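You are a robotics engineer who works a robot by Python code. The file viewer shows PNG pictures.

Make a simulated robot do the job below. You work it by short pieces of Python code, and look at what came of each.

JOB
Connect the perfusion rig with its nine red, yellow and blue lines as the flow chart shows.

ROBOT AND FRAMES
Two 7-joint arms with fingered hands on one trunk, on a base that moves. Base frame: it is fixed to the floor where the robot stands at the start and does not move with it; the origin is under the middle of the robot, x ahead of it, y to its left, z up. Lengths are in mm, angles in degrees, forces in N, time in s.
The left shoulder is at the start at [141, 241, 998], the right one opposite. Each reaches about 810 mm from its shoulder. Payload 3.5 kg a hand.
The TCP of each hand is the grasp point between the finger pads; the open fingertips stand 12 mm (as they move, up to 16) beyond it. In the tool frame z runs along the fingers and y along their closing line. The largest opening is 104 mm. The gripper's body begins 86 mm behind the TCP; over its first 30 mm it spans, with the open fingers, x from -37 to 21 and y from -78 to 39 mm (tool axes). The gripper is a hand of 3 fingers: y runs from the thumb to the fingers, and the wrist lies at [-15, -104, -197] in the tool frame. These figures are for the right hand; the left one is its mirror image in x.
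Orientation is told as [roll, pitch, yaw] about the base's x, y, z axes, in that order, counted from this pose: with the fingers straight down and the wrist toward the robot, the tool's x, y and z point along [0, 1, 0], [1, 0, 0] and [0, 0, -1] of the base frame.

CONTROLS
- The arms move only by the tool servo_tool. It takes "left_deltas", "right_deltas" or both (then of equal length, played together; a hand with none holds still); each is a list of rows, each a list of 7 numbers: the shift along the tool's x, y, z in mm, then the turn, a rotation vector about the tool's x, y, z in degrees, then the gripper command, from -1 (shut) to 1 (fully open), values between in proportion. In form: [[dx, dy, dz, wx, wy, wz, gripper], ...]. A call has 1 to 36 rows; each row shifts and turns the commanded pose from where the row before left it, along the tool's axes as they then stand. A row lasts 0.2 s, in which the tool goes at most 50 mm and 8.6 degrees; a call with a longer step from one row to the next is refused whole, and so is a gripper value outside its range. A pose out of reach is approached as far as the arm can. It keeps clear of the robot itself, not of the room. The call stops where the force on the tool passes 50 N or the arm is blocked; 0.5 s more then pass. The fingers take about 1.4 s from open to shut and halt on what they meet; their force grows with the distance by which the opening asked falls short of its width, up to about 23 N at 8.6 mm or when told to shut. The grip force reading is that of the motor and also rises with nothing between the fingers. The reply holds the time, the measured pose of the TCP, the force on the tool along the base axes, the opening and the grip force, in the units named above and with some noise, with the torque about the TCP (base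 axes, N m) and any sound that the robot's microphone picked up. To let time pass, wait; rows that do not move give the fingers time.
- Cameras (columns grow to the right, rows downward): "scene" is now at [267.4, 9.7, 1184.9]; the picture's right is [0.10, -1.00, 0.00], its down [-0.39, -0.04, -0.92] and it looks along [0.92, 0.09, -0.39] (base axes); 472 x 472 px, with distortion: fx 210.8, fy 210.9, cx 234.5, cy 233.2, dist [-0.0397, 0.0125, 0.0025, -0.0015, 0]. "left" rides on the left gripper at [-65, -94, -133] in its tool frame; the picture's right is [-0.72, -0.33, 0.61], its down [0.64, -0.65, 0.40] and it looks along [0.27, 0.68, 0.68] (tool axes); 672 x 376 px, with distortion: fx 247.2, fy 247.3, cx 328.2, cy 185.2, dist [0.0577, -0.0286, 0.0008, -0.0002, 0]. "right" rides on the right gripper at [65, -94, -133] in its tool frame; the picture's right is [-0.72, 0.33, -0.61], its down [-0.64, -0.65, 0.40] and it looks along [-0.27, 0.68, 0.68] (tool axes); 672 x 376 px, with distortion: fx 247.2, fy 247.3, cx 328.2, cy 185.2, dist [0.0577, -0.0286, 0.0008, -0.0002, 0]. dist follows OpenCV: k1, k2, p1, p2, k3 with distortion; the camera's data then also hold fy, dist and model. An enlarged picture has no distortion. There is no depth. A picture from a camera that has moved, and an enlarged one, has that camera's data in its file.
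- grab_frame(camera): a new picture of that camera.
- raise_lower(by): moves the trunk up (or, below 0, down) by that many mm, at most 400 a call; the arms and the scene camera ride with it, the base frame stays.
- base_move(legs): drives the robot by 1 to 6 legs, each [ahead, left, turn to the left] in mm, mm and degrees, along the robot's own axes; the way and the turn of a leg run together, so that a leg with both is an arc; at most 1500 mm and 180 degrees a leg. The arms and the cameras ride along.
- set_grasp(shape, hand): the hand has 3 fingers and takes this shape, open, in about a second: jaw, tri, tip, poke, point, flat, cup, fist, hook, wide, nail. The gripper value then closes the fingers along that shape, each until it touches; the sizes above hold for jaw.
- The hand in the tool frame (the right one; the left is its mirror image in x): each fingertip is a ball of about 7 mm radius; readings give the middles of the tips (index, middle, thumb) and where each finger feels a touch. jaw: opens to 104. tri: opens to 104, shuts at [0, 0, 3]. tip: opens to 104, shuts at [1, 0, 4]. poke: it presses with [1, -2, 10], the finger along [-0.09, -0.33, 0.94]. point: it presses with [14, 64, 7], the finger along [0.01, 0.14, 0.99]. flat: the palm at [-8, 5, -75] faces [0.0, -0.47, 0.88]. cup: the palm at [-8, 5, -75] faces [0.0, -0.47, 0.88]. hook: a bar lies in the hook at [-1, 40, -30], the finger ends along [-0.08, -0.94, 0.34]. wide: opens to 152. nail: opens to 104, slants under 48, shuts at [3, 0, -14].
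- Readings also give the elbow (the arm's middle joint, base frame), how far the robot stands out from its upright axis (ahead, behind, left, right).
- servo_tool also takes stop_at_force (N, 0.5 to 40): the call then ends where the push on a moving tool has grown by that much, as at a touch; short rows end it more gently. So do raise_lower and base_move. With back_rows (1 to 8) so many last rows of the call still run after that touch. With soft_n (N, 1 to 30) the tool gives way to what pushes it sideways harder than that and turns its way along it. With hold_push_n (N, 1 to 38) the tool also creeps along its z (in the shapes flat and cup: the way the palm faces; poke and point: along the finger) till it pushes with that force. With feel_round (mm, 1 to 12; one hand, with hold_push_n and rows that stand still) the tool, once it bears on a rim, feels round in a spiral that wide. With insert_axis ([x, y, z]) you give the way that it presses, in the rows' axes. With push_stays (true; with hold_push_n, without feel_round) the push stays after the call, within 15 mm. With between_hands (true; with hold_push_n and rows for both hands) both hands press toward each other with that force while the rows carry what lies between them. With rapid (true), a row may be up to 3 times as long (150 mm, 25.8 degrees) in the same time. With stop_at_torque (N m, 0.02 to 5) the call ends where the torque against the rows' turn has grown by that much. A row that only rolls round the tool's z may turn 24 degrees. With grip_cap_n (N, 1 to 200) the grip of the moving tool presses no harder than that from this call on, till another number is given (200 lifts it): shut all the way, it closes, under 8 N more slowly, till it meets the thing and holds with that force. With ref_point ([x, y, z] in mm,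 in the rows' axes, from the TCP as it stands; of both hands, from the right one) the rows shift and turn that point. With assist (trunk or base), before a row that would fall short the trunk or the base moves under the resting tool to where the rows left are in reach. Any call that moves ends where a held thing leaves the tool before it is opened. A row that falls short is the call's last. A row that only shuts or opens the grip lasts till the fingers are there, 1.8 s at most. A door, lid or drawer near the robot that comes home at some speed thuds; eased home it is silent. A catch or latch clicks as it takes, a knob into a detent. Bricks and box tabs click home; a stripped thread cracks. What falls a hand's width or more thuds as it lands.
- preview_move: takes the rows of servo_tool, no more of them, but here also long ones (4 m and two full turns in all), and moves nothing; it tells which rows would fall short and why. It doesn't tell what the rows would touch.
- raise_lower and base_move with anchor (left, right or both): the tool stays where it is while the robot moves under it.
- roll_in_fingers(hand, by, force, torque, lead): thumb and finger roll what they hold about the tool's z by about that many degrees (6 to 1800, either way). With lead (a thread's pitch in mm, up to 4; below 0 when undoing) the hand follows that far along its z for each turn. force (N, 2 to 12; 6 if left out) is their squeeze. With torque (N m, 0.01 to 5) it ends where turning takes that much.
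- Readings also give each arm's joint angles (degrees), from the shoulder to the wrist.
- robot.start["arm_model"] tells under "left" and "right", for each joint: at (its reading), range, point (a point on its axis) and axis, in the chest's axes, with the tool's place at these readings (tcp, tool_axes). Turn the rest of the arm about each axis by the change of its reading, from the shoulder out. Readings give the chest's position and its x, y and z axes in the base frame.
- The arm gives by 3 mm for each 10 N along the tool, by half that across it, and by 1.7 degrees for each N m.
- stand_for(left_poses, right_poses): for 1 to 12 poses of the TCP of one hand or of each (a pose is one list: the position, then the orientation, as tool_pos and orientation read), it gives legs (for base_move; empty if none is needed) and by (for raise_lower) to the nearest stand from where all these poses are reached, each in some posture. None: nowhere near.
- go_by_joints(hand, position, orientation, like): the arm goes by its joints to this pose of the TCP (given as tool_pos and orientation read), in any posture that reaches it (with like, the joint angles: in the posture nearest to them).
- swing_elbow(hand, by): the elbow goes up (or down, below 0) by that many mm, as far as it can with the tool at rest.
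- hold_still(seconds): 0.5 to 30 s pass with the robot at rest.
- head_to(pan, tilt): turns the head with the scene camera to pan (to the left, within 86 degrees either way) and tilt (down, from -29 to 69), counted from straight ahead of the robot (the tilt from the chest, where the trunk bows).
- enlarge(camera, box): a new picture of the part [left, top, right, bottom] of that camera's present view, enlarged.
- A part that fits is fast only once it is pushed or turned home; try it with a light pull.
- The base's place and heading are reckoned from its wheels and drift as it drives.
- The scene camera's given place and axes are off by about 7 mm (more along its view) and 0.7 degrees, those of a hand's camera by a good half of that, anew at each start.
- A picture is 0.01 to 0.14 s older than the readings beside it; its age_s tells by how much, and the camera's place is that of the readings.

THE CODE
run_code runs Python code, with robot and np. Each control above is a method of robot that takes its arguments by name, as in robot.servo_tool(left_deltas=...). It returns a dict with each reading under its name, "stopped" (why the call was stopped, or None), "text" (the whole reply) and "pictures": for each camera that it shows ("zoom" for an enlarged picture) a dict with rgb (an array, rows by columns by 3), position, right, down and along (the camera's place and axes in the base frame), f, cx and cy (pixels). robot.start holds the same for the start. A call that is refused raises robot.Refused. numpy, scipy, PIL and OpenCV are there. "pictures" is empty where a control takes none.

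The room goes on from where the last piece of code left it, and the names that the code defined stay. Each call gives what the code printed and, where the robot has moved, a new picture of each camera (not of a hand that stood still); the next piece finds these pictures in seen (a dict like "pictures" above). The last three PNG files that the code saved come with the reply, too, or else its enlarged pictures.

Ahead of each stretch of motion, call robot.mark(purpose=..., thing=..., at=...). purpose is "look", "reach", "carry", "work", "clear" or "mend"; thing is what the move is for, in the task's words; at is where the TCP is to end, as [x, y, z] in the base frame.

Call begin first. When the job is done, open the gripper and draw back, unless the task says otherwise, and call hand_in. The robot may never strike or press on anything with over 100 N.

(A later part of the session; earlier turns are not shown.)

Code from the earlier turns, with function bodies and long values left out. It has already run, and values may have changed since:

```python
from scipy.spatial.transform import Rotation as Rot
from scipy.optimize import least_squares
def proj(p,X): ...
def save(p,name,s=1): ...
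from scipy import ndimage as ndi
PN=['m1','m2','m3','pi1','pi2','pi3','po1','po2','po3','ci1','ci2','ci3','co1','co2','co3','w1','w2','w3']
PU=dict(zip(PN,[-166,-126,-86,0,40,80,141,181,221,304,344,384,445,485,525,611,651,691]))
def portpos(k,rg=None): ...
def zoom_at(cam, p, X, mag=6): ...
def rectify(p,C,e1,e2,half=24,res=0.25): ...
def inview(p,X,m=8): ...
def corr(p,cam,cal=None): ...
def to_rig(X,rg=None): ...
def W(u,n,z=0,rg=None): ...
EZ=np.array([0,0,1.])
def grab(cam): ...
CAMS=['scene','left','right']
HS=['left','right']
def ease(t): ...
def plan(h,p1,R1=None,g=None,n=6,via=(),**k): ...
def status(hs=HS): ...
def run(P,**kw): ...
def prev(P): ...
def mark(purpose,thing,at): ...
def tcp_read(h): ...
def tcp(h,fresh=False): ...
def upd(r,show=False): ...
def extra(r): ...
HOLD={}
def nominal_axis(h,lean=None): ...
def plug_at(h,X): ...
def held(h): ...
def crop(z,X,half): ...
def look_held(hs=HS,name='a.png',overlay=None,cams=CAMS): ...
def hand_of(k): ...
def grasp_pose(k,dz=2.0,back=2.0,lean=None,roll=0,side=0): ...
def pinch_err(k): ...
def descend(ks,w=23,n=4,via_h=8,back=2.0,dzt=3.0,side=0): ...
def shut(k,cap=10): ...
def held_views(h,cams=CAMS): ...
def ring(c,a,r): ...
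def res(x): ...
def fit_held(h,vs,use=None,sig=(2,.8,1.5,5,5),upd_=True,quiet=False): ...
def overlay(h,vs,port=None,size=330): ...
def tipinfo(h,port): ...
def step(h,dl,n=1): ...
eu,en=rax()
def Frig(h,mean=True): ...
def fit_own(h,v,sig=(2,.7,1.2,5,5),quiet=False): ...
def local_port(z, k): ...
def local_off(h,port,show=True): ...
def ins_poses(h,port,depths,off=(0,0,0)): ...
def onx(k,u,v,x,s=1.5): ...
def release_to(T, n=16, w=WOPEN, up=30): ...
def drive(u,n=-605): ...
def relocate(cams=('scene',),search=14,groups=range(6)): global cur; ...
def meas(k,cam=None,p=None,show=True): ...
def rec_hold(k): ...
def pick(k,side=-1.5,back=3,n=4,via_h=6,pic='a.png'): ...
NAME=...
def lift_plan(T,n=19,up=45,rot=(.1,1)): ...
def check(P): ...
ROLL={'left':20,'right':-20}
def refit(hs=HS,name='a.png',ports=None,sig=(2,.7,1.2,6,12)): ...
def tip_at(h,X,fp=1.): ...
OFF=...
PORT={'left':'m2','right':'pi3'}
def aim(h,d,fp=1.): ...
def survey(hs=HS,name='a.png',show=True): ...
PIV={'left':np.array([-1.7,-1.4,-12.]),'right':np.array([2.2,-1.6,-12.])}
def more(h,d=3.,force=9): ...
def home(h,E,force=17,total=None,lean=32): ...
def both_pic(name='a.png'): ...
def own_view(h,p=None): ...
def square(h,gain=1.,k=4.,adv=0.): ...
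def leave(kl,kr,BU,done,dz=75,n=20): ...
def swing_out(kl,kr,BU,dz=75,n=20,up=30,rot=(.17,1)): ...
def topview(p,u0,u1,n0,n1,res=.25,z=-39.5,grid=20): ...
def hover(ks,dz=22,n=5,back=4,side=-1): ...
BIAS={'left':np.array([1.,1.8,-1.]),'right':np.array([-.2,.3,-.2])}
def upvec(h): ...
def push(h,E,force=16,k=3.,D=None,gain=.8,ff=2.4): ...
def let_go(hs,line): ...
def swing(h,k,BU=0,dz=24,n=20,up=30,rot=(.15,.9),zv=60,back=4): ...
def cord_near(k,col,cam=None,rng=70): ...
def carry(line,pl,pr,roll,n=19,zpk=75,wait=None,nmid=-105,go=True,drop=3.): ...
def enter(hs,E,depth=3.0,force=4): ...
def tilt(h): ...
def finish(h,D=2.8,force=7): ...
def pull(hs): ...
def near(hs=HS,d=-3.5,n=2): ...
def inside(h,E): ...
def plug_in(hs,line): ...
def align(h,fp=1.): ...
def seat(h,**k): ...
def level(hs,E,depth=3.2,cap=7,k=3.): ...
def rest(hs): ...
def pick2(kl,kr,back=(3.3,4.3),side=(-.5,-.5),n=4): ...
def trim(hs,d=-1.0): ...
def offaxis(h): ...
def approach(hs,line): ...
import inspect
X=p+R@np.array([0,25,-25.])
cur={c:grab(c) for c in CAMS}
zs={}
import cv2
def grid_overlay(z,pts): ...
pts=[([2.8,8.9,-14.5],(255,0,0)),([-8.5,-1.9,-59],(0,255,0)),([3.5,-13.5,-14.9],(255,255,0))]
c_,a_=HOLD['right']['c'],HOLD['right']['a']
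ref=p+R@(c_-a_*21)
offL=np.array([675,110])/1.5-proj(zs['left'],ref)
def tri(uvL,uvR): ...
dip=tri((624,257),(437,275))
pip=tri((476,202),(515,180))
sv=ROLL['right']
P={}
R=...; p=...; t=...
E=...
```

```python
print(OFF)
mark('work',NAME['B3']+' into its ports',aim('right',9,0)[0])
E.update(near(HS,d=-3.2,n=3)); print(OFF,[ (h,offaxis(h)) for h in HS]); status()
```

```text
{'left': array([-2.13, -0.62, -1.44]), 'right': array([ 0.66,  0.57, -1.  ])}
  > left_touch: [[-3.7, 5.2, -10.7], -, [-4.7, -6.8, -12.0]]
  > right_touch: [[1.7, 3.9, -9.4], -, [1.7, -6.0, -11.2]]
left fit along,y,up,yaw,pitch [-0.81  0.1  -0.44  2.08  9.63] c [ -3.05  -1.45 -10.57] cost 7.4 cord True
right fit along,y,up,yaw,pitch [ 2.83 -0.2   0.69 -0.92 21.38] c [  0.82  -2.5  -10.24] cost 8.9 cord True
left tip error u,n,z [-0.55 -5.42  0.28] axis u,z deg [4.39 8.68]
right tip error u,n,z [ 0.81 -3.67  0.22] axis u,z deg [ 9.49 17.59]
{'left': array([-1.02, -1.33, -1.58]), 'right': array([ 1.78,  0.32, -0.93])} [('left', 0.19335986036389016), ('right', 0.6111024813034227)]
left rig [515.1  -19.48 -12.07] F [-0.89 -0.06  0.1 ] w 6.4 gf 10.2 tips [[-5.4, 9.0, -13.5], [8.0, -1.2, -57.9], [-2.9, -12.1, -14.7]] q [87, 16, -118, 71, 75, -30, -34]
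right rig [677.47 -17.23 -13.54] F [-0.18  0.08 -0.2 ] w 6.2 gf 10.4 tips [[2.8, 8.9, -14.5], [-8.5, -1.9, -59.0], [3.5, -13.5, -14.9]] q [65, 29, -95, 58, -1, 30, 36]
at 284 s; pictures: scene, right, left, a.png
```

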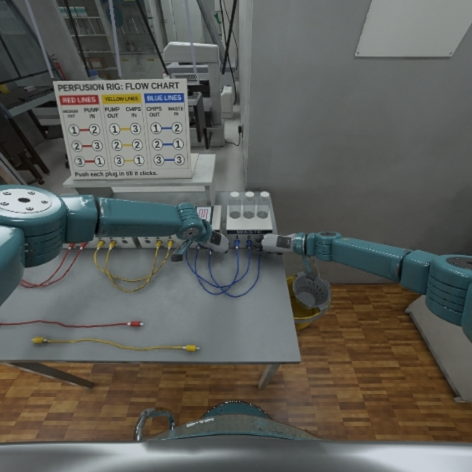

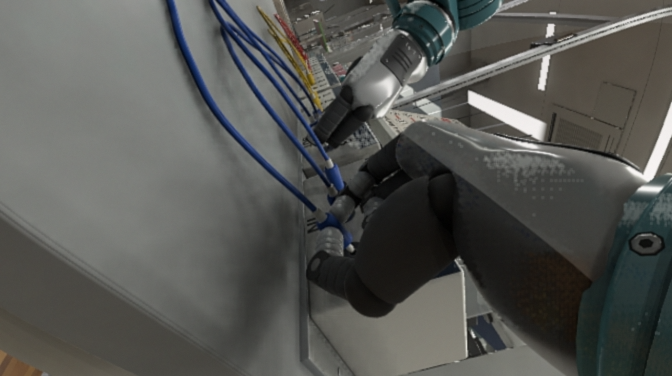

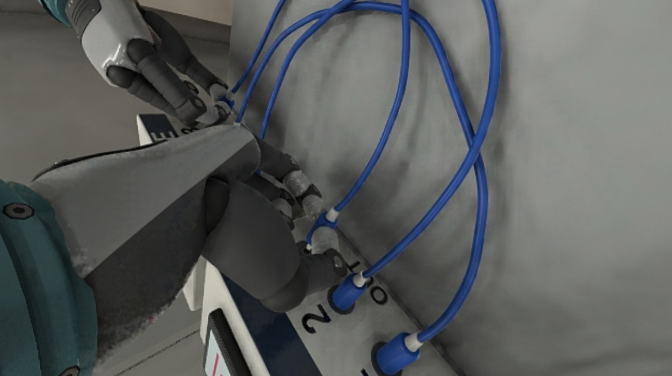

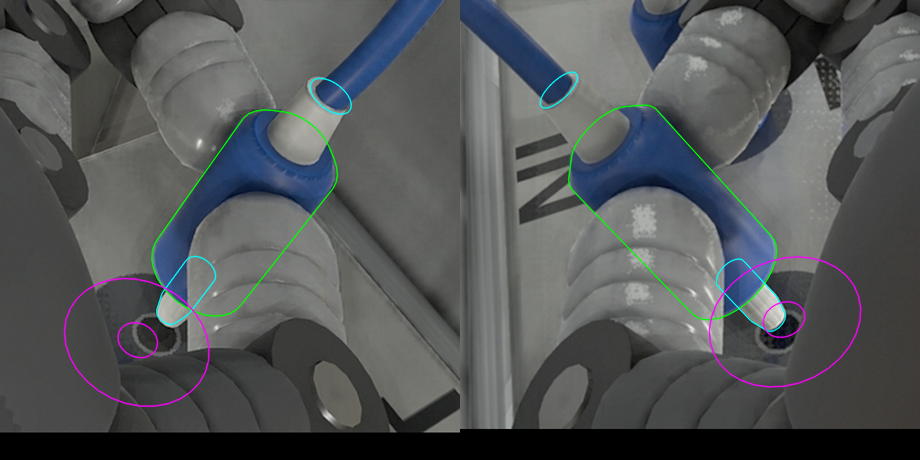

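```python
def aimpic(hs=HS,name='b.png'):
    t=[]
    for h in hs:
        p_=corr(grab(h),h); X,a=held(h); T=X+a*21; z=corr(zoom_at(h,p_,T,6),h); im=cv2.resize(z['rgb'],None,fx=2,fy=2,interpolation=cv2.INTER_CUBIC)
        C=W(PU[PORT[h]]+OFF[h][0],OFF[h][1],OFF[h][2]); th=np.linspace(0,2*np.pi,50)
        for rad in (2.7,9):
            Q=C+rad*(np.outer(np.cos(th),eu)+np.outer(np.sin(th),EZ)); cv2.polylines(im,[(proj(z,Q)*2+.5).astype(np.int32)],True,(255,0,255),1)
        uv=proj(z,T)*2+.5; cv2.circle(im,tuple(uv.astype(int)),3,(0,255,255),-1)
        uv2=proj(z,T-en*E[h][1])*2+.5; cv2.circle(im,tuple(uv2.astype(int)),3,(255,255,0),-1)
        x,y=uv.astype(int); x=int(np.clip(x,200,im.shape[1]-200)); y=int(np.clip(y,200,im.shape[0]-200)); t.append(im[y-200:y+200,x-200:x+200])
    save(np.hstack(t),name,1.2)
E.update(survey(HS,show=True)); aimpic()
```

```text
left fit along,y,up,yaw,pitch [-0.81  0.11 -0.45  2.08  9.63] c [ -3.05  -1.44 -10.57] cost 7.4 cord True
right fit along,y,up,yaw,pitch [ 2.81 -0.26  0.73 -0.84 21.32] c [  0.82  -2.56 -10.29] cost 8.5 cord True
    co2 (array([-0.88, -2.43]), 69, 27.4)
left co3 offset u,n,z [-0.96 -0.61 -2.  ]
left tip error u,n,z [-0.61 -6.15  0.69] axis u,z deg [4.39 8.68]
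    w1 (array([ 1.89, -1.36]), 17, 1.6)
    w2 (array([ 2.17, -1.01]), 27, 6.4)
    w3 (array([ 2.13, -0.74]), 16, 2.7)
right w3 offset u,n,z [ 1.74  0.37 -0.93]
right tip error u,n,z [ 0.89 -3.74  0.23] axis u,z deg [ 9.41 17.58]
at 284 s; pictures: a.png, b.png
```

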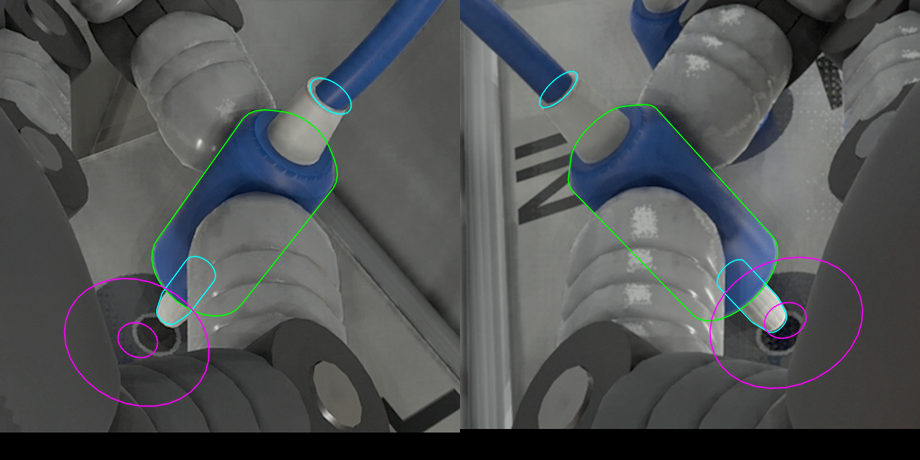

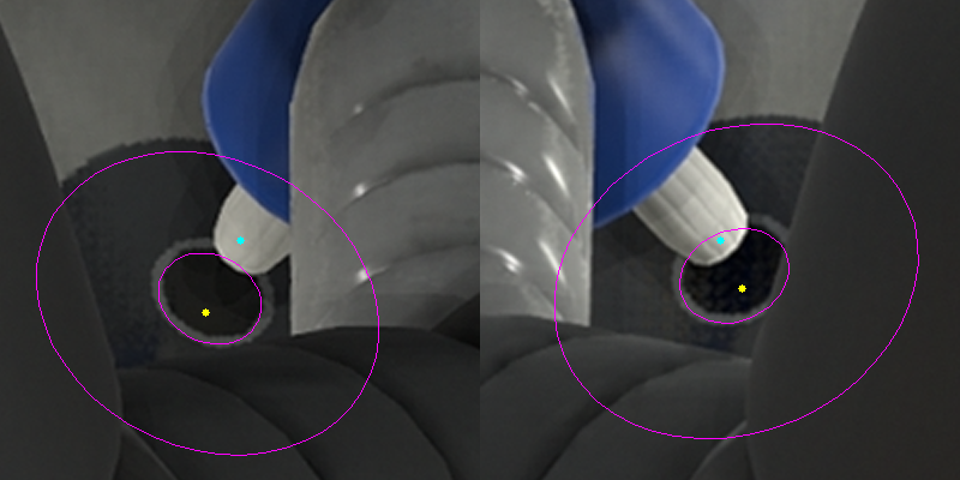

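```python
E.update(trim(['left'],d=-1.5)); print([(h,offaxis(h)) for h in HS])
if all(offaxis(h)<1.9 for h in HS):
    E.update(enter(HS,E)); print([(h,bool(inside(h,E)),round(tilt(h),1)) for h in HS])
aimpic()
```

```text
> left_touch: [[-4.9, 4.6, -11.0], -, [-4.0, -6.6, -11.9]]
  > right_touch: [[2.0, 3.8, -10.2], -, [1.8, -8.1, -11.1]]
left fit along,y,up,yaw,pitch [-0.78 -0.03 -0.86  0.17  9.97] c [ -3.23  -1.13 -10.19] cost 7.5 cord True
left tip error u,n,z [-1.13 -1.71 -0.83] axis u,z deg [2.65 9.17]
[('left', 1.4238416369753386), ('right', 0.6893446613747676)]
  > left_touch: [[-3.6, 4.4, -10.4], -, [-3.5, -7.1, -9.9]]
  > right_touch: [[0.8, 4.4, -9.9], -, [2.2, -8.1, -11.0]]
left F [ 1.04 -2.93  0.2 ] gf 10.7
right F [-0.46 -2.63 -1.4 ] gf 16.2
left fit along,y,up,yaw,pitch [-1.57 -0.7   0.57 -6.84 36.54] c [ -3.2   -1.8  -11.82] cost 10.8 cord True
right fit along,y,up,yaw,pitch [ 2.1  -0.36  0.64  2.24 26.36] c [  1.48  -2.66 -10.56] cost 9.0 cord True
left tip error u,n,z [-0.11 -0.92  9.43] axis u,z deg [ 4.36 30.81]
right tip error u,n,z [ 0.13  1.52 -1.98] axis u,z deg [ 8.75 22.48]
[('left', False, np.float64(32.9)), ('right', False, np.float64(24.9))]
at 286 s; pictures: scene, right, left, a.png, b.png
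```

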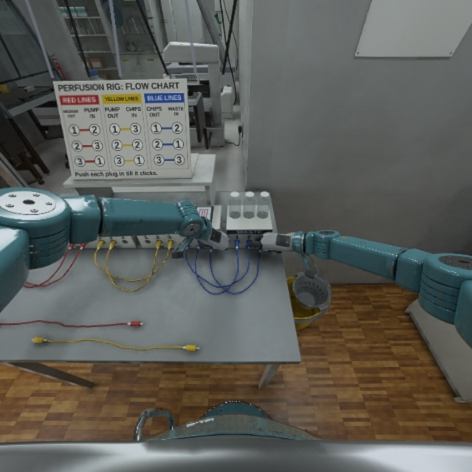

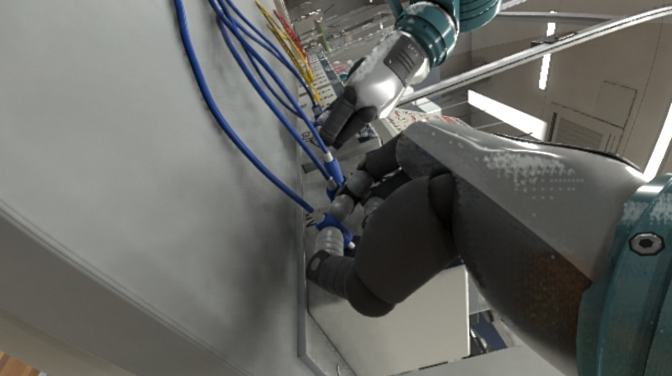

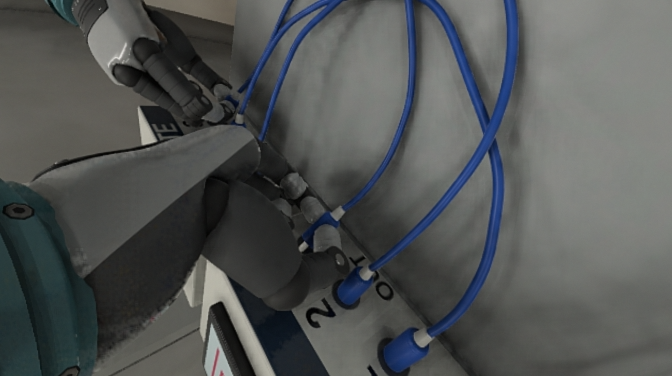

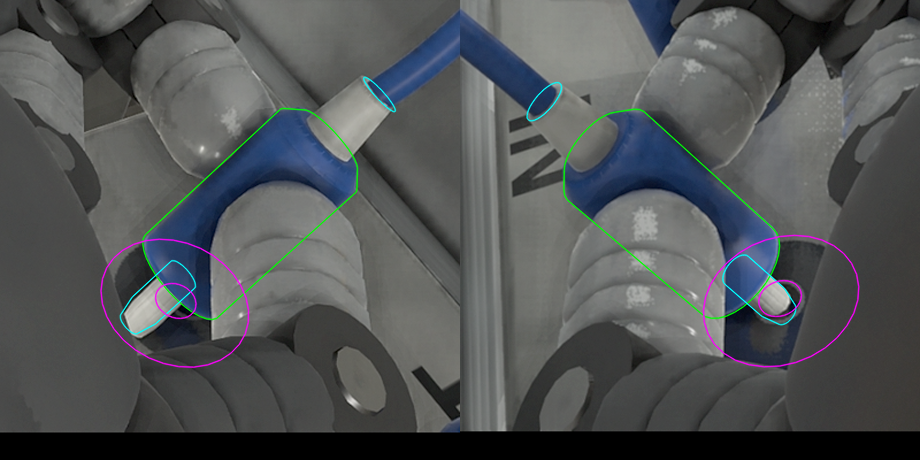

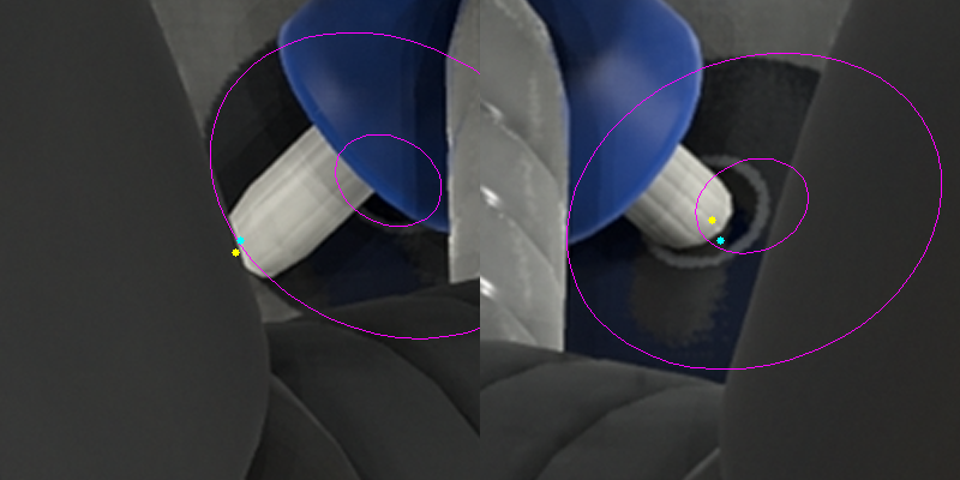

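```python
print(OFF); status()
for h in HS: print(h, local_off(h,PORT[h],True), HOLD[h], PIV[h])
p_=corr(grab('scene'),'scene')
save(zoom_at('scene',p_,W(685,-10,0),6),'a.png',2)
p_=corr(grab('left'),'left'); save(zoom_at('left',p_,W(685,-10,0),6),'b.png',1.5)
p_=corr(grab('right'),'right'); save(zoom_at('right',p_,W(685,-5,0),6),'c.png',2)
```

```text
{'left': array([-1.02, -1.03, -0.85]), 'right': array([ 1.15, -0.13,  2.09])}
left rig [515.6  -10.9  -11.44] F [ 1.04 -2.93  0.2 ] w 6.2 gf 10.7 tips [[-4.7, 9.4, -13.6], [8.0, -1.2, -57.9], [-5.1, -11.6, -15.0]] q [86, 15, -117, 68, 79, -30, -40]
right rig [676.32 -11.1  -14.38] F [-0.46 -2.63 -1.4 ] w 6.1 gf 16.2 tips [[2.8, 8.9, -14.5], [-8.5, -1.9, -59.0], [3.5, -13.5, -14.9]] q [65, 27, -96, 54, -1, 32, 36]
    co2 (array([-0.92, -1.53]), 68, 26.8)
    co3 (array([-0.48, -1.64]), 18, 4.6)
left co3 offset u,n,z [-1.02 -1.04 -0.84]
left [-1.02 -1.04 -0.84] {'c': array([ -3.2 ,  -1.8 , -11.82]), 'a': array([ 0.99, -0.1 , -0.04]), 'col': 'B', 'k': 'B3l', 'c0': array([ -2.13,  -1.  , -10.55])} [ -1.7  -1.4 -12. ]
    w1 (array([ 0.7 , -0.47]), 24, 5.3)
    w2 (array([ 0.89, -0.43]), 17, 1.8)
    w3 (array([1.04, 2.28]), 22, 8.5)
right w3 offset u,n,z [ 1.13 -0.16  2.07]
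right [ 1.13 -0.16  2.07] {'c': array([  1.48,  -2.66, -10.56]), 'a': array([-1.  ,  0.04,  0.09]), 'col': 'B', 'k': 'B3r', 'c0': array([  3.62,  -1.  , -11.06])} [  2.2  -1.6 -12. ]
at 286 s; pictures: a.png, b.png, c.png
```

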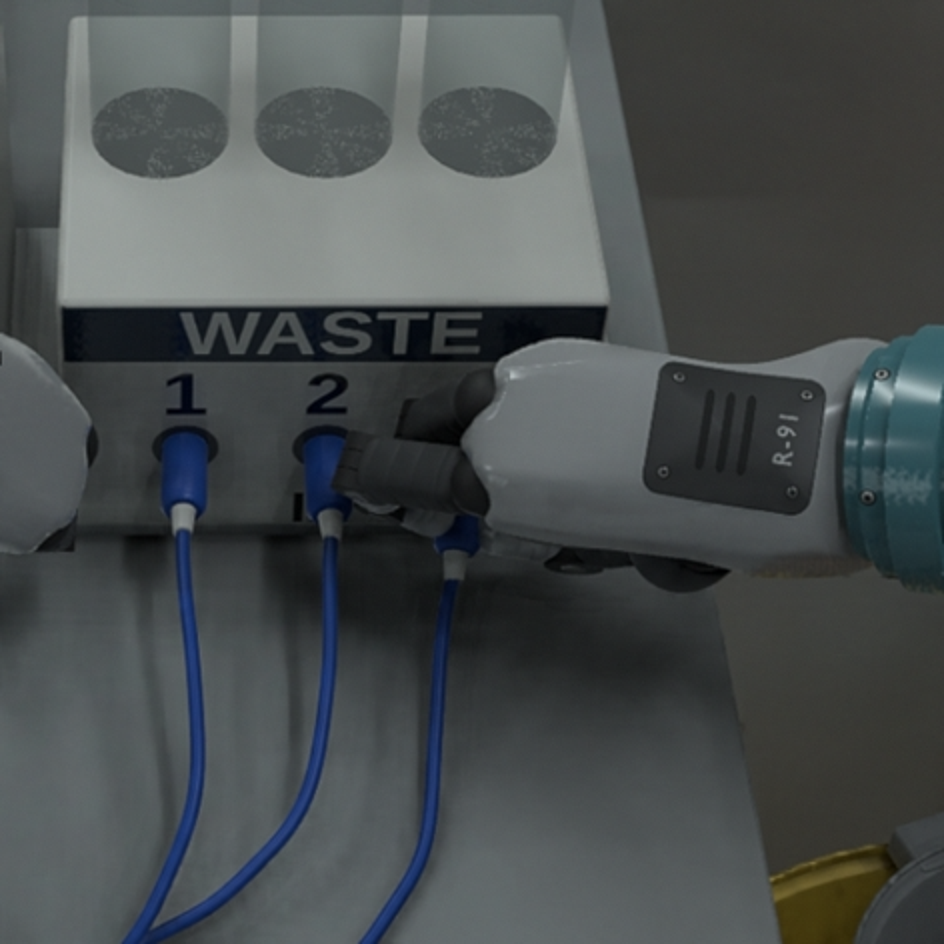

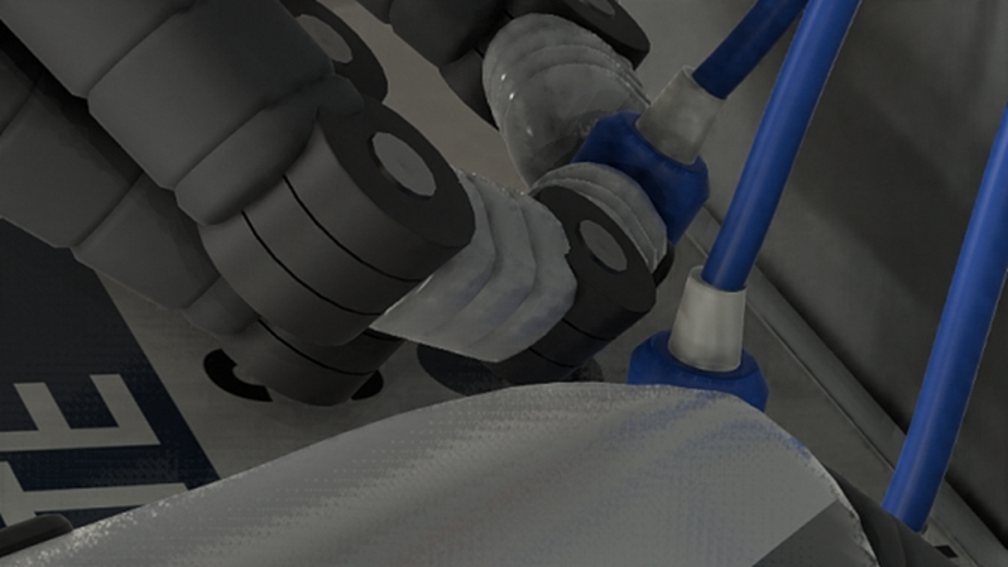

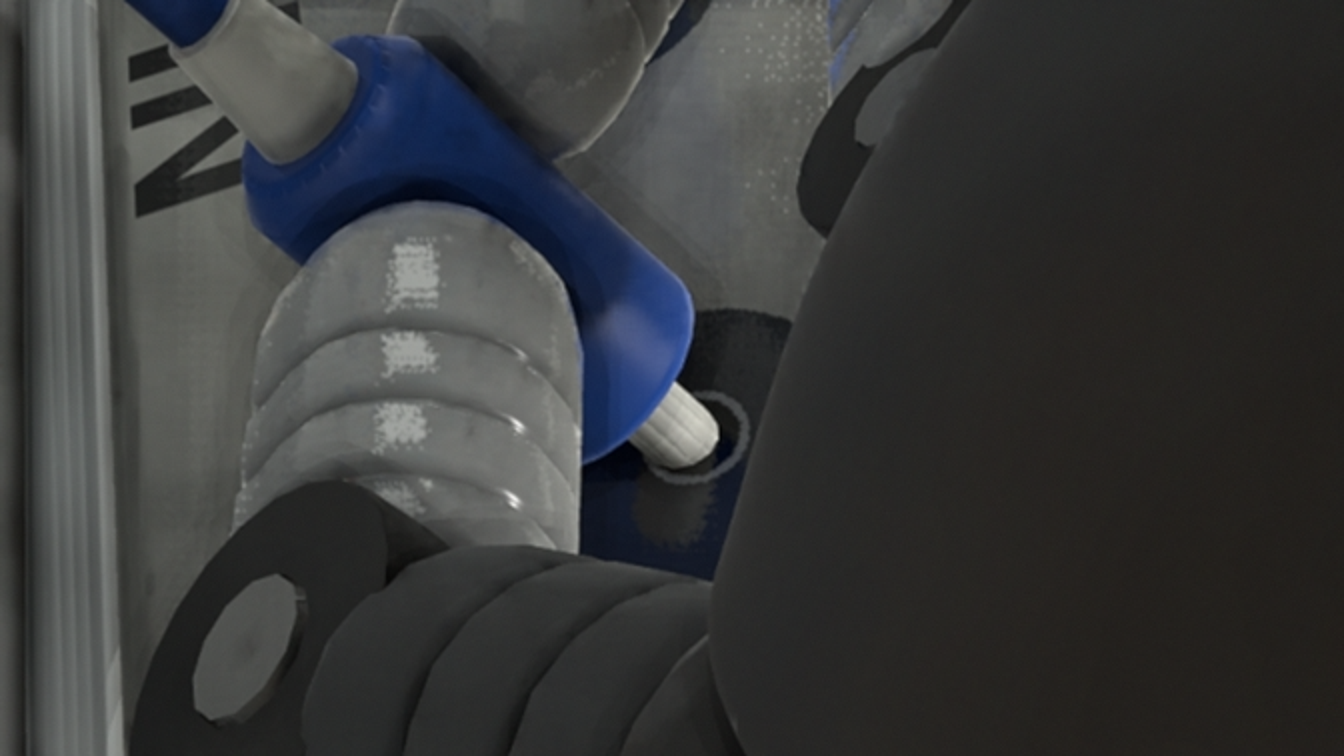

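```python
def local_off(h,port,show=True):
    p=corr(grab(h),h); i=PN.index(port); ks=[k for k in PN[max(0,i-2):i+3] if abs(PU[k]-PU[port])<=85 and inview(p,portpos(k),10)]
    z=corr(zoom_at(h,p,portpos(port),2.0),h); A=[];b=[]; Fs={}
    for k in ks:
        if not inview(z,portpos(k),25): continue
        f=local_port(z,k)
        if f is None or f[1]<15 or f[2]<1.5: continue
        Fs[k]=f
    if port in Fs and len(Fs)>1:
        oth=np.mean([f[0] for k,f in Fs.items() if k!=port],0)
        if np.linalg.norm(Fs[port][0]-oth)>1.6 and Fs[port][1]<35: del Fs[port]
    for k,f in Fs.items():
        d=to_rig(portpos(k))-to_rig(z['position']); w=min(1,np.sqrt(f[2]/10))/(1+abs(PU[k]-PU[port])/80)
        if show: print('   ',k,f)
        A+= [w*np.array([1,-d[0]/d[1],0]),w*np.array([0,-d[2]/d[1],1])]; b+=[w*f[0][0],w*f[0][1]]
    if not b: print('no port seen'); return None
    A=np.vstack([np.array(A)/.15,np.eye(3)/1.2]); b=np.r_[np.array(b)/.15,0,0,0]
    x=least_squares(lambda x:A@x-b,np.zeros(3),loss='soft_l1').x
    if show: print(h,port,'offset u,n,z',x)
    return x
def level_rows(h,E,depth=3.2,k=3.):
    p,R=tcp(h); X,a=held(h); F=Frig(h); L=21+float((HOLD[h]['c']-PIV[h])@HOLD[h]['a'])
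    adv=float(np.clip(depth-(E[h][1]+BIAS[h][1])+(2.+F[1])/2.5,.8,3.)); out=[]
    for g,f in [(.4,.08),(.6,.4),(.8,.75),(1,1),(1,1)]:
        b=a*(1-f)+en*f; b/=np.linalg.norm(b); d=(L-1)*(a-b); dn=d@en
        out.append((p+(d-dn*en)*1.12+dn*en+upvec(h)*.5*f+en*adv*g+(F[0]*eu+F[2]*EZ)/k*f,R,-1))
    return out
E.update(survey(['right'],show=True)); print(inside('right',E))
if inside('right',E):
    P={'right':level_rows('right',E,depth=3.6)}
    P['left']=plan('left',tcp('left')[0]-en*4.5,None,-1,5)
    print([to_rig(q[0])-to_rig(tcp('right')[0]) for q in P['right']])
    r=run(P,grip_cap_n=7); status(); E.update(survey(HS,show=False)); aimpic()
```

```text
right fit along,y,up,yaw,pitch [ 2.15 -0.39  0.64  2.12 26.52] c [  1.44  -2.69 -10.54] cost 8.7 cord True
    w1 (array([ 0.91, -0.45]), 24, 5.1)
    w2 (array([ 0.88, -0.41]), 17, 1.8)
right w3 offset u,n,z [ 0.37  0.37 -0.44]
right tip error u,n,z [0.98 1.06 0.56] axis u,z deg [ 8.9  22.54]
True
[array([0.27, 0.51, 0.67]), array([ 1.43, -0.05,  3.54]), array([ 2.76, -0.24,  6.83]), array([3.7 , 0.03, 9.17]), array([3.7 , 0.03, 9.17])]
  > left_touch: [[-1.8, 4.5, -10.6], -, [-2.8, -7.2, -11.5]]
  > right_touch: [[1.4, 3.9, -10.3], -, [1.3, -7.8, -9.8]]
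left rig [514.37 -14.17 -10.45] F [-0.54  0.01 -0.4 ] w 6.1 gf 3.5 tips [[-2.7, 8.9, -13.9], [8.2, -3.5, -55.1], [-4.1, -13.2, -15.2]] q [87, 16, -118, 69, 77, -30, -38]
right rig [677.17 -10.95  -6.5 ] F [-0.11 -3.86 -2.3 ] w 5.9 gf 6.7 tips [[4.3, 8.6, -12.9], [-8.5, -1.9, -59.0], [3.5, -13.5, -14.9]] q [66, 28, -96, 56, -1, 31, 37]
left fit along,y,up,yaw,pitch [-0.84 -0.18  0.47 -0.07 31.5 ] c [ -2.62  -2.33 -11.38] cost 9.3 cord True
right fit along,y,up,yaw,pitch [ 8.64 -0.78  2.67  9.51  6.14] c [-5.21 -3.23 -9.06] cost 36.1 cord True
left tip error u,n,z [ 1.13 -3.76  7.74] axis u,z deg [ 8.48 26.01]
right tip error u,n,z [-2.04  9.09  5.04] axis u,z deg [-5.9   9.74]
at 287 s; pictures: scene, right, left, a.png, b.png
```

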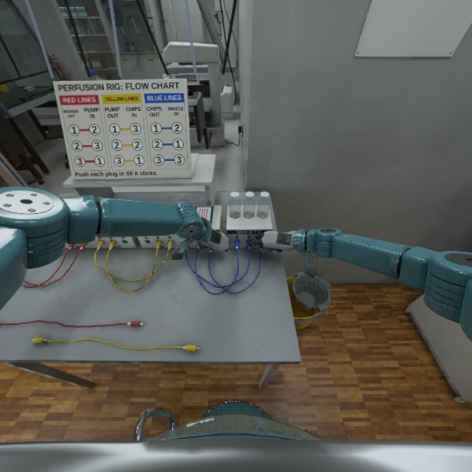

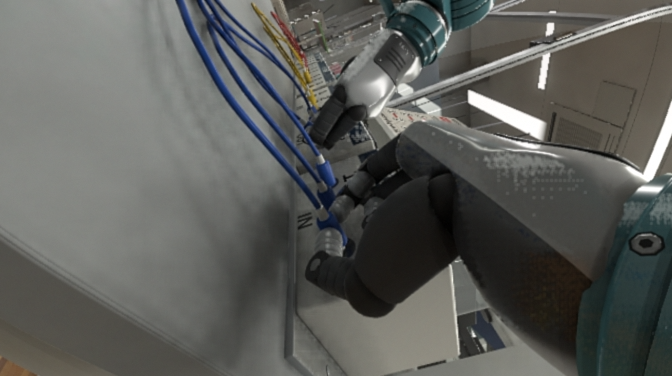

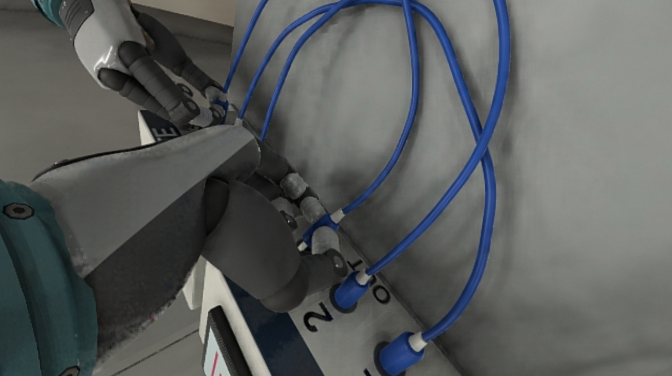

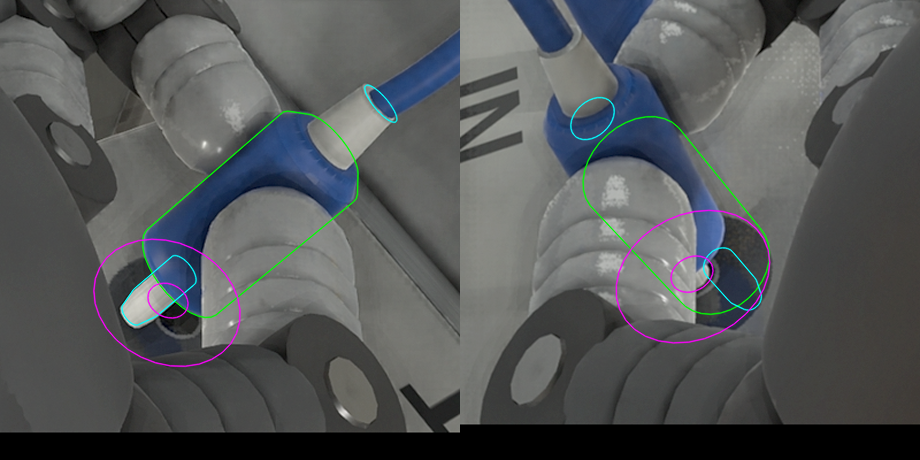

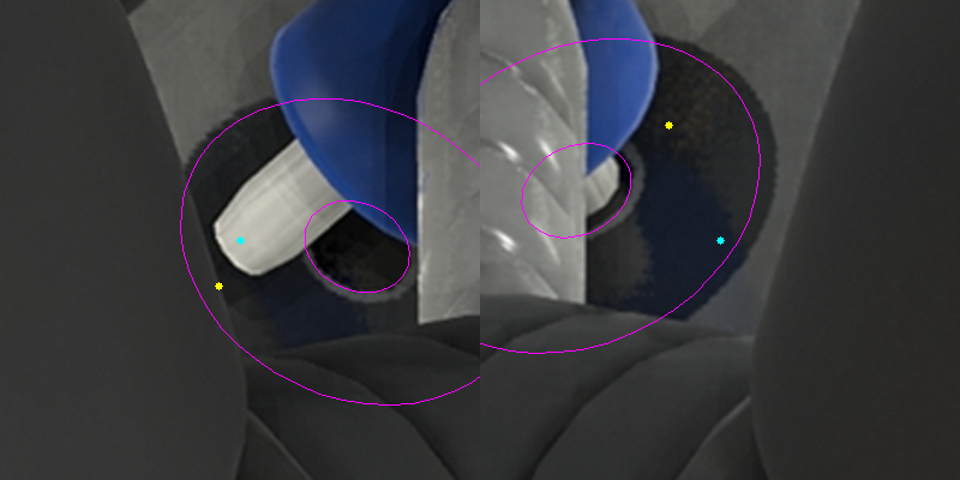

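```python
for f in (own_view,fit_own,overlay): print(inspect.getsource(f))
v=own_view('right'); print(type(v), [type(x) for x in v] if isinstance(v,(tuple,list)) else v.keys())
```

```text
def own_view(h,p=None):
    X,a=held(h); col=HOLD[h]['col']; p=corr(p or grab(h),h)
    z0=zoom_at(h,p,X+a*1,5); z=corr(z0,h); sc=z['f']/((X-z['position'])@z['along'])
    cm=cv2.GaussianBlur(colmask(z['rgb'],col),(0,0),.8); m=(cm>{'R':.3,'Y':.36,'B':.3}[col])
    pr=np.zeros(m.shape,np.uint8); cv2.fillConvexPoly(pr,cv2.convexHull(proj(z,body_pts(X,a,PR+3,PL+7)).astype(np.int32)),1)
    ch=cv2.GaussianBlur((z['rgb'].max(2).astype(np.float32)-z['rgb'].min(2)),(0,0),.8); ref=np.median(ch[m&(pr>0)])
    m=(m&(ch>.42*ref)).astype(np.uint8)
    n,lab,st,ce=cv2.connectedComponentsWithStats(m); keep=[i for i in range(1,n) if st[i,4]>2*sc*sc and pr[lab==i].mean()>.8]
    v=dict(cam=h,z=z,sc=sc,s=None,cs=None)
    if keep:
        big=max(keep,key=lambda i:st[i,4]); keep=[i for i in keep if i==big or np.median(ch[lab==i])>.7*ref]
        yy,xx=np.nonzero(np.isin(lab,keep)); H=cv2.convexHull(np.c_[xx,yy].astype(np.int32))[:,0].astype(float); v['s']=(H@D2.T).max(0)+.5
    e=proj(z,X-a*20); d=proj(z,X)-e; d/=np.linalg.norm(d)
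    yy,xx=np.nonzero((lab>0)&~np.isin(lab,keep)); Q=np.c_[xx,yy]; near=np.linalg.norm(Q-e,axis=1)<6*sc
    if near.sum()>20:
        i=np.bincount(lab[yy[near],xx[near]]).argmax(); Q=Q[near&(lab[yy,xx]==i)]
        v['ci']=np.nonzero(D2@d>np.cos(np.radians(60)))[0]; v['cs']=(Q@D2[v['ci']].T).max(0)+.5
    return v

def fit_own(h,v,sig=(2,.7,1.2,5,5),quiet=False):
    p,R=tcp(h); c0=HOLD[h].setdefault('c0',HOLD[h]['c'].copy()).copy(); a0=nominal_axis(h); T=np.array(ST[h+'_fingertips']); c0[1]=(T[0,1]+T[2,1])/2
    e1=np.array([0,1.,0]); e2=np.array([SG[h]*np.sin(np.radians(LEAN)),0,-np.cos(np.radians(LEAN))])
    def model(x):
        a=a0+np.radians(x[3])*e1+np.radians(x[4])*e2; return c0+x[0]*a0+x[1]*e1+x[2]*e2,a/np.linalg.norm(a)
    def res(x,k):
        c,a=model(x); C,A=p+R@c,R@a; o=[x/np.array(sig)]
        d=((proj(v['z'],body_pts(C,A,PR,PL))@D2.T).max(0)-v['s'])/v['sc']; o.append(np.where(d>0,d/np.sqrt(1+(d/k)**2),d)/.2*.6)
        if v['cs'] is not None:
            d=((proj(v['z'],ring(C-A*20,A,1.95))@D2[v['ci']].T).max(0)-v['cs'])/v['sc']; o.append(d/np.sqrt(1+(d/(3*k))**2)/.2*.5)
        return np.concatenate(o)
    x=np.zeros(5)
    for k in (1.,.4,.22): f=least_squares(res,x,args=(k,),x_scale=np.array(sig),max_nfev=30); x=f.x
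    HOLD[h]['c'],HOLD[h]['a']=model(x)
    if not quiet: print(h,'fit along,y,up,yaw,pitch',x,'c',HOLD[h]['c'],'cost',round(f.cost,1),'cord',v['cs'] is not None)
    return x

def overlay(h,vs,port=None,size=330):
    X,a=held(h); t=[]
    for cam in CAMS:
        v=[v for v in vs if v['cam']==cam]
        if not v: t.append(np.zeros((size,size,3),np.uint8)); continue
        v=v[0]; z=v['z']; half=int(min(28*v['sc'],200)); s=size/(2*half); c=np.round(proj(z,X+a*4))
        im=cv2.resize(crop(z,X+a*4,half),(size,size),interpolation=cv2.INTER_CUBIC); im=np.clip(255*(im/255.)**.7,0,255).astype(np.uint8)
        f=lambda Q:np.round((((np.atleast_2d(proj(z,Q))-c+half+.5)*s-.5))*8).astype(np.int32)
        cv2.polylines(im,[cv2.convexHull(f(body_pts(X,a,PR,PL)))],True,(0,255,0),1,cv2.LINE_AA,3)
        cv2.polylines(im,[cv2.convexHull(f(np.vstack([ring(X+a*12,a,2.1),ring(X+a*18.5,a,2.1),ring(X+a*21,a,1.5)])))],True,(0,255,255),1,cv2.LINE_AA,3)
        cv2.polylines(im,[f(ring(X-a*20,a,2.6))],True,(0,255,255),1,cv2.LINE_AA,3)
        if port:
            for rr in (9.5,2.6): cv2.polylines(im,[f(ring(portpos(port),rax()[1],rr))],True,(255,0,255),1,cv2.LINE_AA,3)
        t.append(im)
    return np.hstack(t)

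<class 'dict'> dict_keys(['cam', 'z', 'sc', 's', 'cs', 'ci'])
at 287 s; pictures: 1415_zoom.png
```

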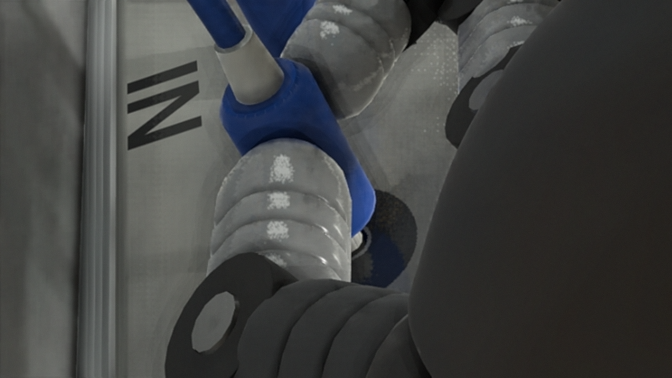

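```python
src=inspect.getsource(own_view)
EXCL={}
src=src.replace("    n,lab,st,ce=cv2","""    for kk in EXCL.get(h,[]):
        o_=OFF.get(h,np.zeros(3)); ex=np.zeros(m.shape,np.uint8); cv2.fillConvexPoly(ex,cv2.convexHull(proj(z,body_pts(W(PU[kk]+o_[0],-12+o_[1],o_[2]),en,PR+1.,PL+2)).astype(np.int32)),1); m[ex>0]=0
    n,lab,st,ce=cv2""")
exec(src)
EXCL['right']=['w2']
a0=nominal_axis('right'); HOLD['right']['a']=a0.copy(); HOLD['right']['c']=np.array([1.4,-2.,-10.])
E.update(survey(['right'],show=True)); print(tilt('right'),inside('right',E))
```

```text
right fit along,y,up,yaw,pitch [ 2.12 -0.32 -0.6  -3.22  7.08] c [ 2.08 -2.77 -9.49] cost 10.2 cord True
    w1 (array([ 1.07, -0.16]), 31, 9.0)
    w3 (array([ 0.67, -0.01]), 32, 9.6)
right w3 offset u,n,z [ 0.17  0.58 -0.14]
right tip error u,n,z [0.38 2.77 0.56] axis u,z deg [5.7  4.93]
7.557440336060573 True
at 287 s; pictures: a.png
```

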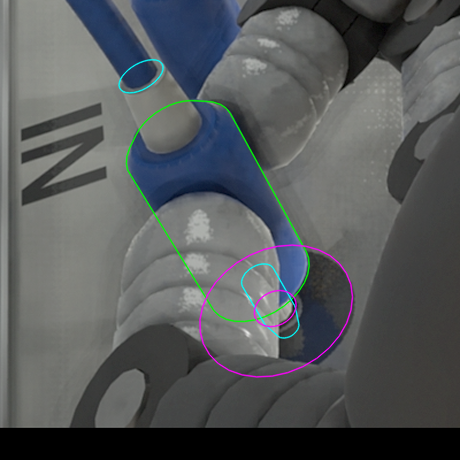

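```python
print(seat('right',gain=.8))
E.update(survey(HS,show=True)); aimpic(['left'])
```

```text
> left_touch: [[-2.7, 4.3, -10.8], -, [-2.9, -6.9, -12.3]]
  > right_touch: [[2.9, 3.9, -8.8], -, [1.7, -8.5, -7.5]]
  > heard: snap
right push 10.5 F [-1.07 -9.75 -4.4 ] pinch [  1.63 -12.62   1.57] gf 22.8 CLICK
  > left_touch: [[-3.3, 3.4, -10.3], -, [-3.0, -7.1, -11.3]]
  > right_touch: [[1.7, 3.2, -8.2], -, [0.2, -7.0, -9.4]]
right pull [-0.87  3.08 -4.  ] pinch [  2.4  -13.33   1.61]
True
left fit along,y,up,yaw,pitch [-0.76 -0.08  0.33 -0.08 29.87] c [ -2.62  -2.23 -11.22] cost 8.9 cord True
right fit along,y,up,yaw,pitch [ 0.07 -2.9   1.45 -0.55 10.59] c [  2.83  -4.55 -12.28] cost 32.3 cord True
    co2 (array([-1.78, -0.65]), 65, 25.8)
    co3 (array([-1.17, -1.07]), 16, 2.0)
left co3 offset u,n,z [-1.78 -0.79 -0.21]
left tip error u,n,z [ 0.85 -3.23  6.69] axis u,z deg [ 8.19 24.85]
    w1 (array([ 1.3 , -1.06]), 36, 13.0)
    w3 (array([ 1.28, -0.91]), 40, 15.0)
right w3 offset u,n,z [ 1.1   0.14 -0.97]
right tip error u,n,z [4.34 7.45 2.99] axis u,z deg [0.6 5.2]
at 290 s; pictures: scene, right, a.png, b.png
```

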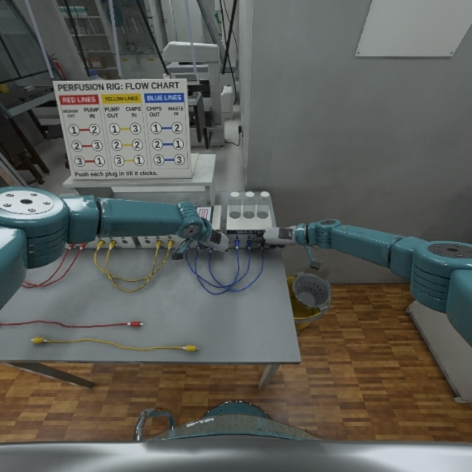

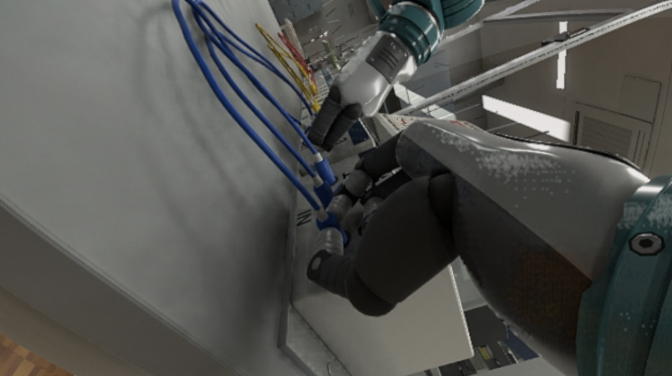

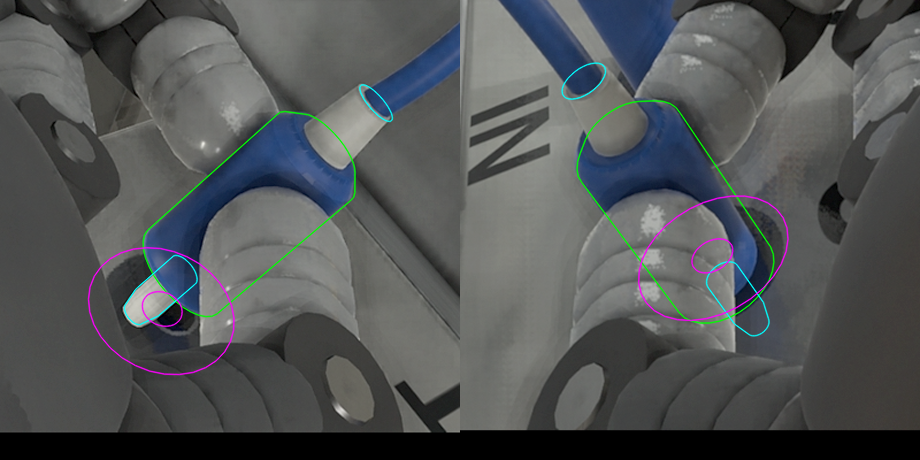

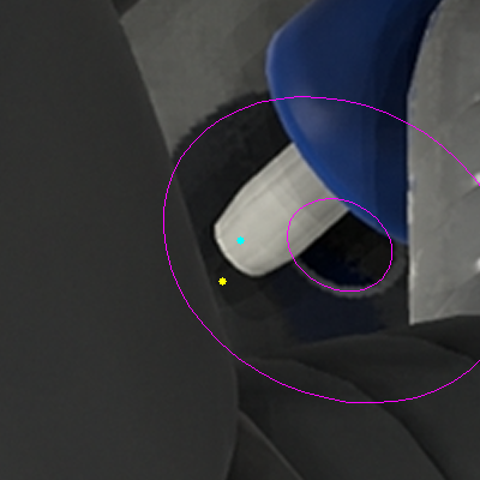

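```python
def hole_fit(h,show=True):
    # inner light ring and outer rim of the port, seen at 6x, on the plane n=OFF n
    o=OFF[h]; C=W(PU[PORT[h]]+o[0],o[1],o[2]); p_=corr(grab(h),h); z=corr(zoom_at(h,p_,C,6),h); res=.05
    im,g=rectify(z,C,eu,-EZ,half=13,res=res); gs=cv2.GaussianBlur(im.astype(np.float32).mean(2),(0,0),1.5)
    th=np.linspace(0,2*np.pi,120,endpoint=False); G=np.arange(-2.5,2.51,.1); best=None; S=np.zeros((len(G),len(G)))
    smp=lambda x,y,r:ndi.map_coordinates(gs,[(y+r*np.sin(th)+13)/res,(x+r*np.cos(th)+13)/res],order=1)
    for j,y in enumerate(G):
        for i,x in enumerate(G):
            a,b,c=smp(x,y,2.45),smp(x,y,2.95),smp(x,y,3.5); d,e=smp(x,y,9.25),smp(x,y,9.85)
            S[j,i]=np.clip(b-np.maximum(a,c),0,8)[(b<70)].sum()+.5*np.clip(e-d,0,8)[(d<50)&(e>1.2*d)].sum()
    j,i=np.unravel_index(S.argmax(),S.shape); out=np.array([o[0]+G[i],o[1],o[2]-G[j]])
    if show: print(h,'hole',out,'was',o,'score',round(float(S.max())))
    return out
OFF['left']=hole_fit('left')
X,a=held('left'); E['left']=to_rig(X+a*21)-np.array([PU['co3'],0,0])-OFF['left']; print(E['left']); aimpic(['left'])
h='left'; p,R=tcp(h); M=max((Rot.from_rotvec(R[:,1]*np.radians(s)).as_matrix() for s in (7,-7)),key=lambda M:(M@a)@en)
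R1=M@R; T=W(PU['co3']+OFF[h][0]-.1,OFF[h][1]-3.2,OFF[h][2]-.6); t=T-R1@(HOLD[h]['c']+21*HOLD[h]['a'])
print(to_rig(p),to_rig(t),np.degrees(np.arccos((R1@HOLD[h]['a'])@en)))
MBACK=M.T
```

```text
left hole [-1.68 -0.79 -0.31] was [-1.78 -0.79 -0.21] score 425
[ 0.75 -3.23  6.79]
[514.89 -14.85 -11.3 ] [514.56 -16.94 -17.33] 20.172415163348994
at 290 s; pictures: b.png
```

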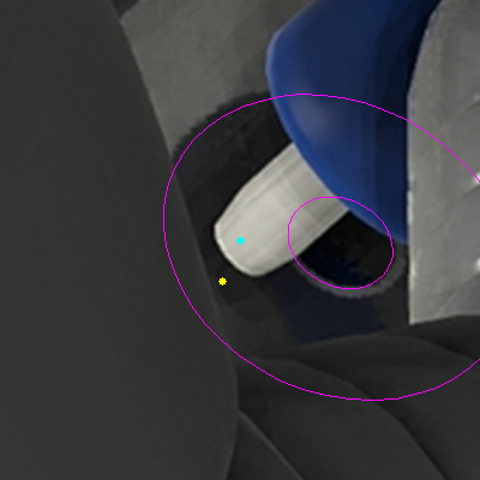

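```python
pc=corr(grab('right'),'right'); pr_,Rr=tcp('right')
Cm=lambda z:np.stack([z['right'],z['down'],z['along']],1)
Mc=Rr.T@Cm(pc); oc=Rr.T@(pc['position']-pr_)
old=corr(cur['right'],'right')
# 'cur' was grabbed at the same pose as zs
R_old=Cm(old)@Mc.T; p_old=old['position']-R_old@oc
def tri2(uvL,uvR):
    f=least_squares(lambda q:np.r_[proj(zs['left'],p_old+R_old@q)+offL-np.array(uvL)/1.5,proj(zs['right'],p_old+R_old@q)-np.array(uvR)/1.5],[5,-30,-20.]); return f.x,np.round(f.fun,1)
print(tri2((624,257),(437,275))); ip=tri2((572,48),(343,540)); print(ip)
q=ip[0]*[-1,1,1]+[8,0,0]
for nm,(tt,RR) in dict(now=(p,R),target=(t,R1),entered=(t+en*5.5,R1)).items(): print(nm,to_rig(tt+RR@q)-[480+OFF['left'][0],0,OFF['left'][2]])
```

```text
(array([  9.75,  24.1 , -15.17]), array([-0.8,  0.4, -1.4, -0.3]))
(array([  9.41, -35.65, -21.76]), array([-0.4,  0.2, -0.5, -0.1]))
now [  9.34 -27.28  18.18]
target [  9.43 -27.06  13.4 ]
entered [  9.43 -21.56  13.4 ]
at 290 s; pictures: none, as the robot has not moved
```

```python
let_go(['right'],'B3')
mark('mend',NAME['B3']+' left plug back to its hole',t)
r=run({'left':plan('left',t,R1,-1,4,via=[p-en*2.5-EZ*2])},stop_at_force=3,grip_cap_n=200); status()
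def look1(h):
    E.update(survey([h],show=False)); OFF[h]=hole_fit(h); X,a=held(h); E[h]=to_rig(X+a*21)-np.array([PU[PORT[h]],0,0])-OFF[h]; print(h,'E',E[h],'tilt',round(tilt(h),1))
look1('left'); aimpic(['left'])
```

```text
> left_mean force: [-0.14, 0.09, 0.13]
  > left_touch: [[-1.3, 3.9, -10.7], -, [-2.7, -7.4, -12.4]]
  > right_mean force: [-0.41, 0.06, -0.07]
  > left_touch: [[0.2, 5.0, -9.5], -, [-1.4, -6.6, -11.0]]
left rig [514.25 -17.82 -16.03] F [-0.92  0.39 -0.8 ] w 5.9 gf 10.3 tips [[-2.7, 8.9, -13.9], [8.9, -2.2, -58.3], [-1.5, -11.9, -15.0]] q [85, 14, -114, 62, 89, -36, -48]
right rig [680.82  -6.56  -6.37] F [ 0.21 -0.52 -1.  ] w 20.1 gf 0.0 tips [[2.9, 16.6, -13.5], [-9.0, -3.8, -47.3], [1.9, -18.5, -15.3]] q [69, 24, -100, 45, -2, 42, 43]
left fit along,y,up,yaw,pitch [ 0.16 -0.23  0.39  4.36 32.96] c [ -1.8   -1.73 -10.81] cost 9.9 cord True
left tip error u,n,z [ 1.56 -4.1   1.02] axis u,z deg [10.29 19.76]
left hole [-1.5  -0.25 -1.05] was [-1.6  -0.25 -0.55] score 441
left E [ 1.46 -4.1   1.52] tilt 22.9
at 293 s; pictures: scene, right, left, a.png, b.png
```

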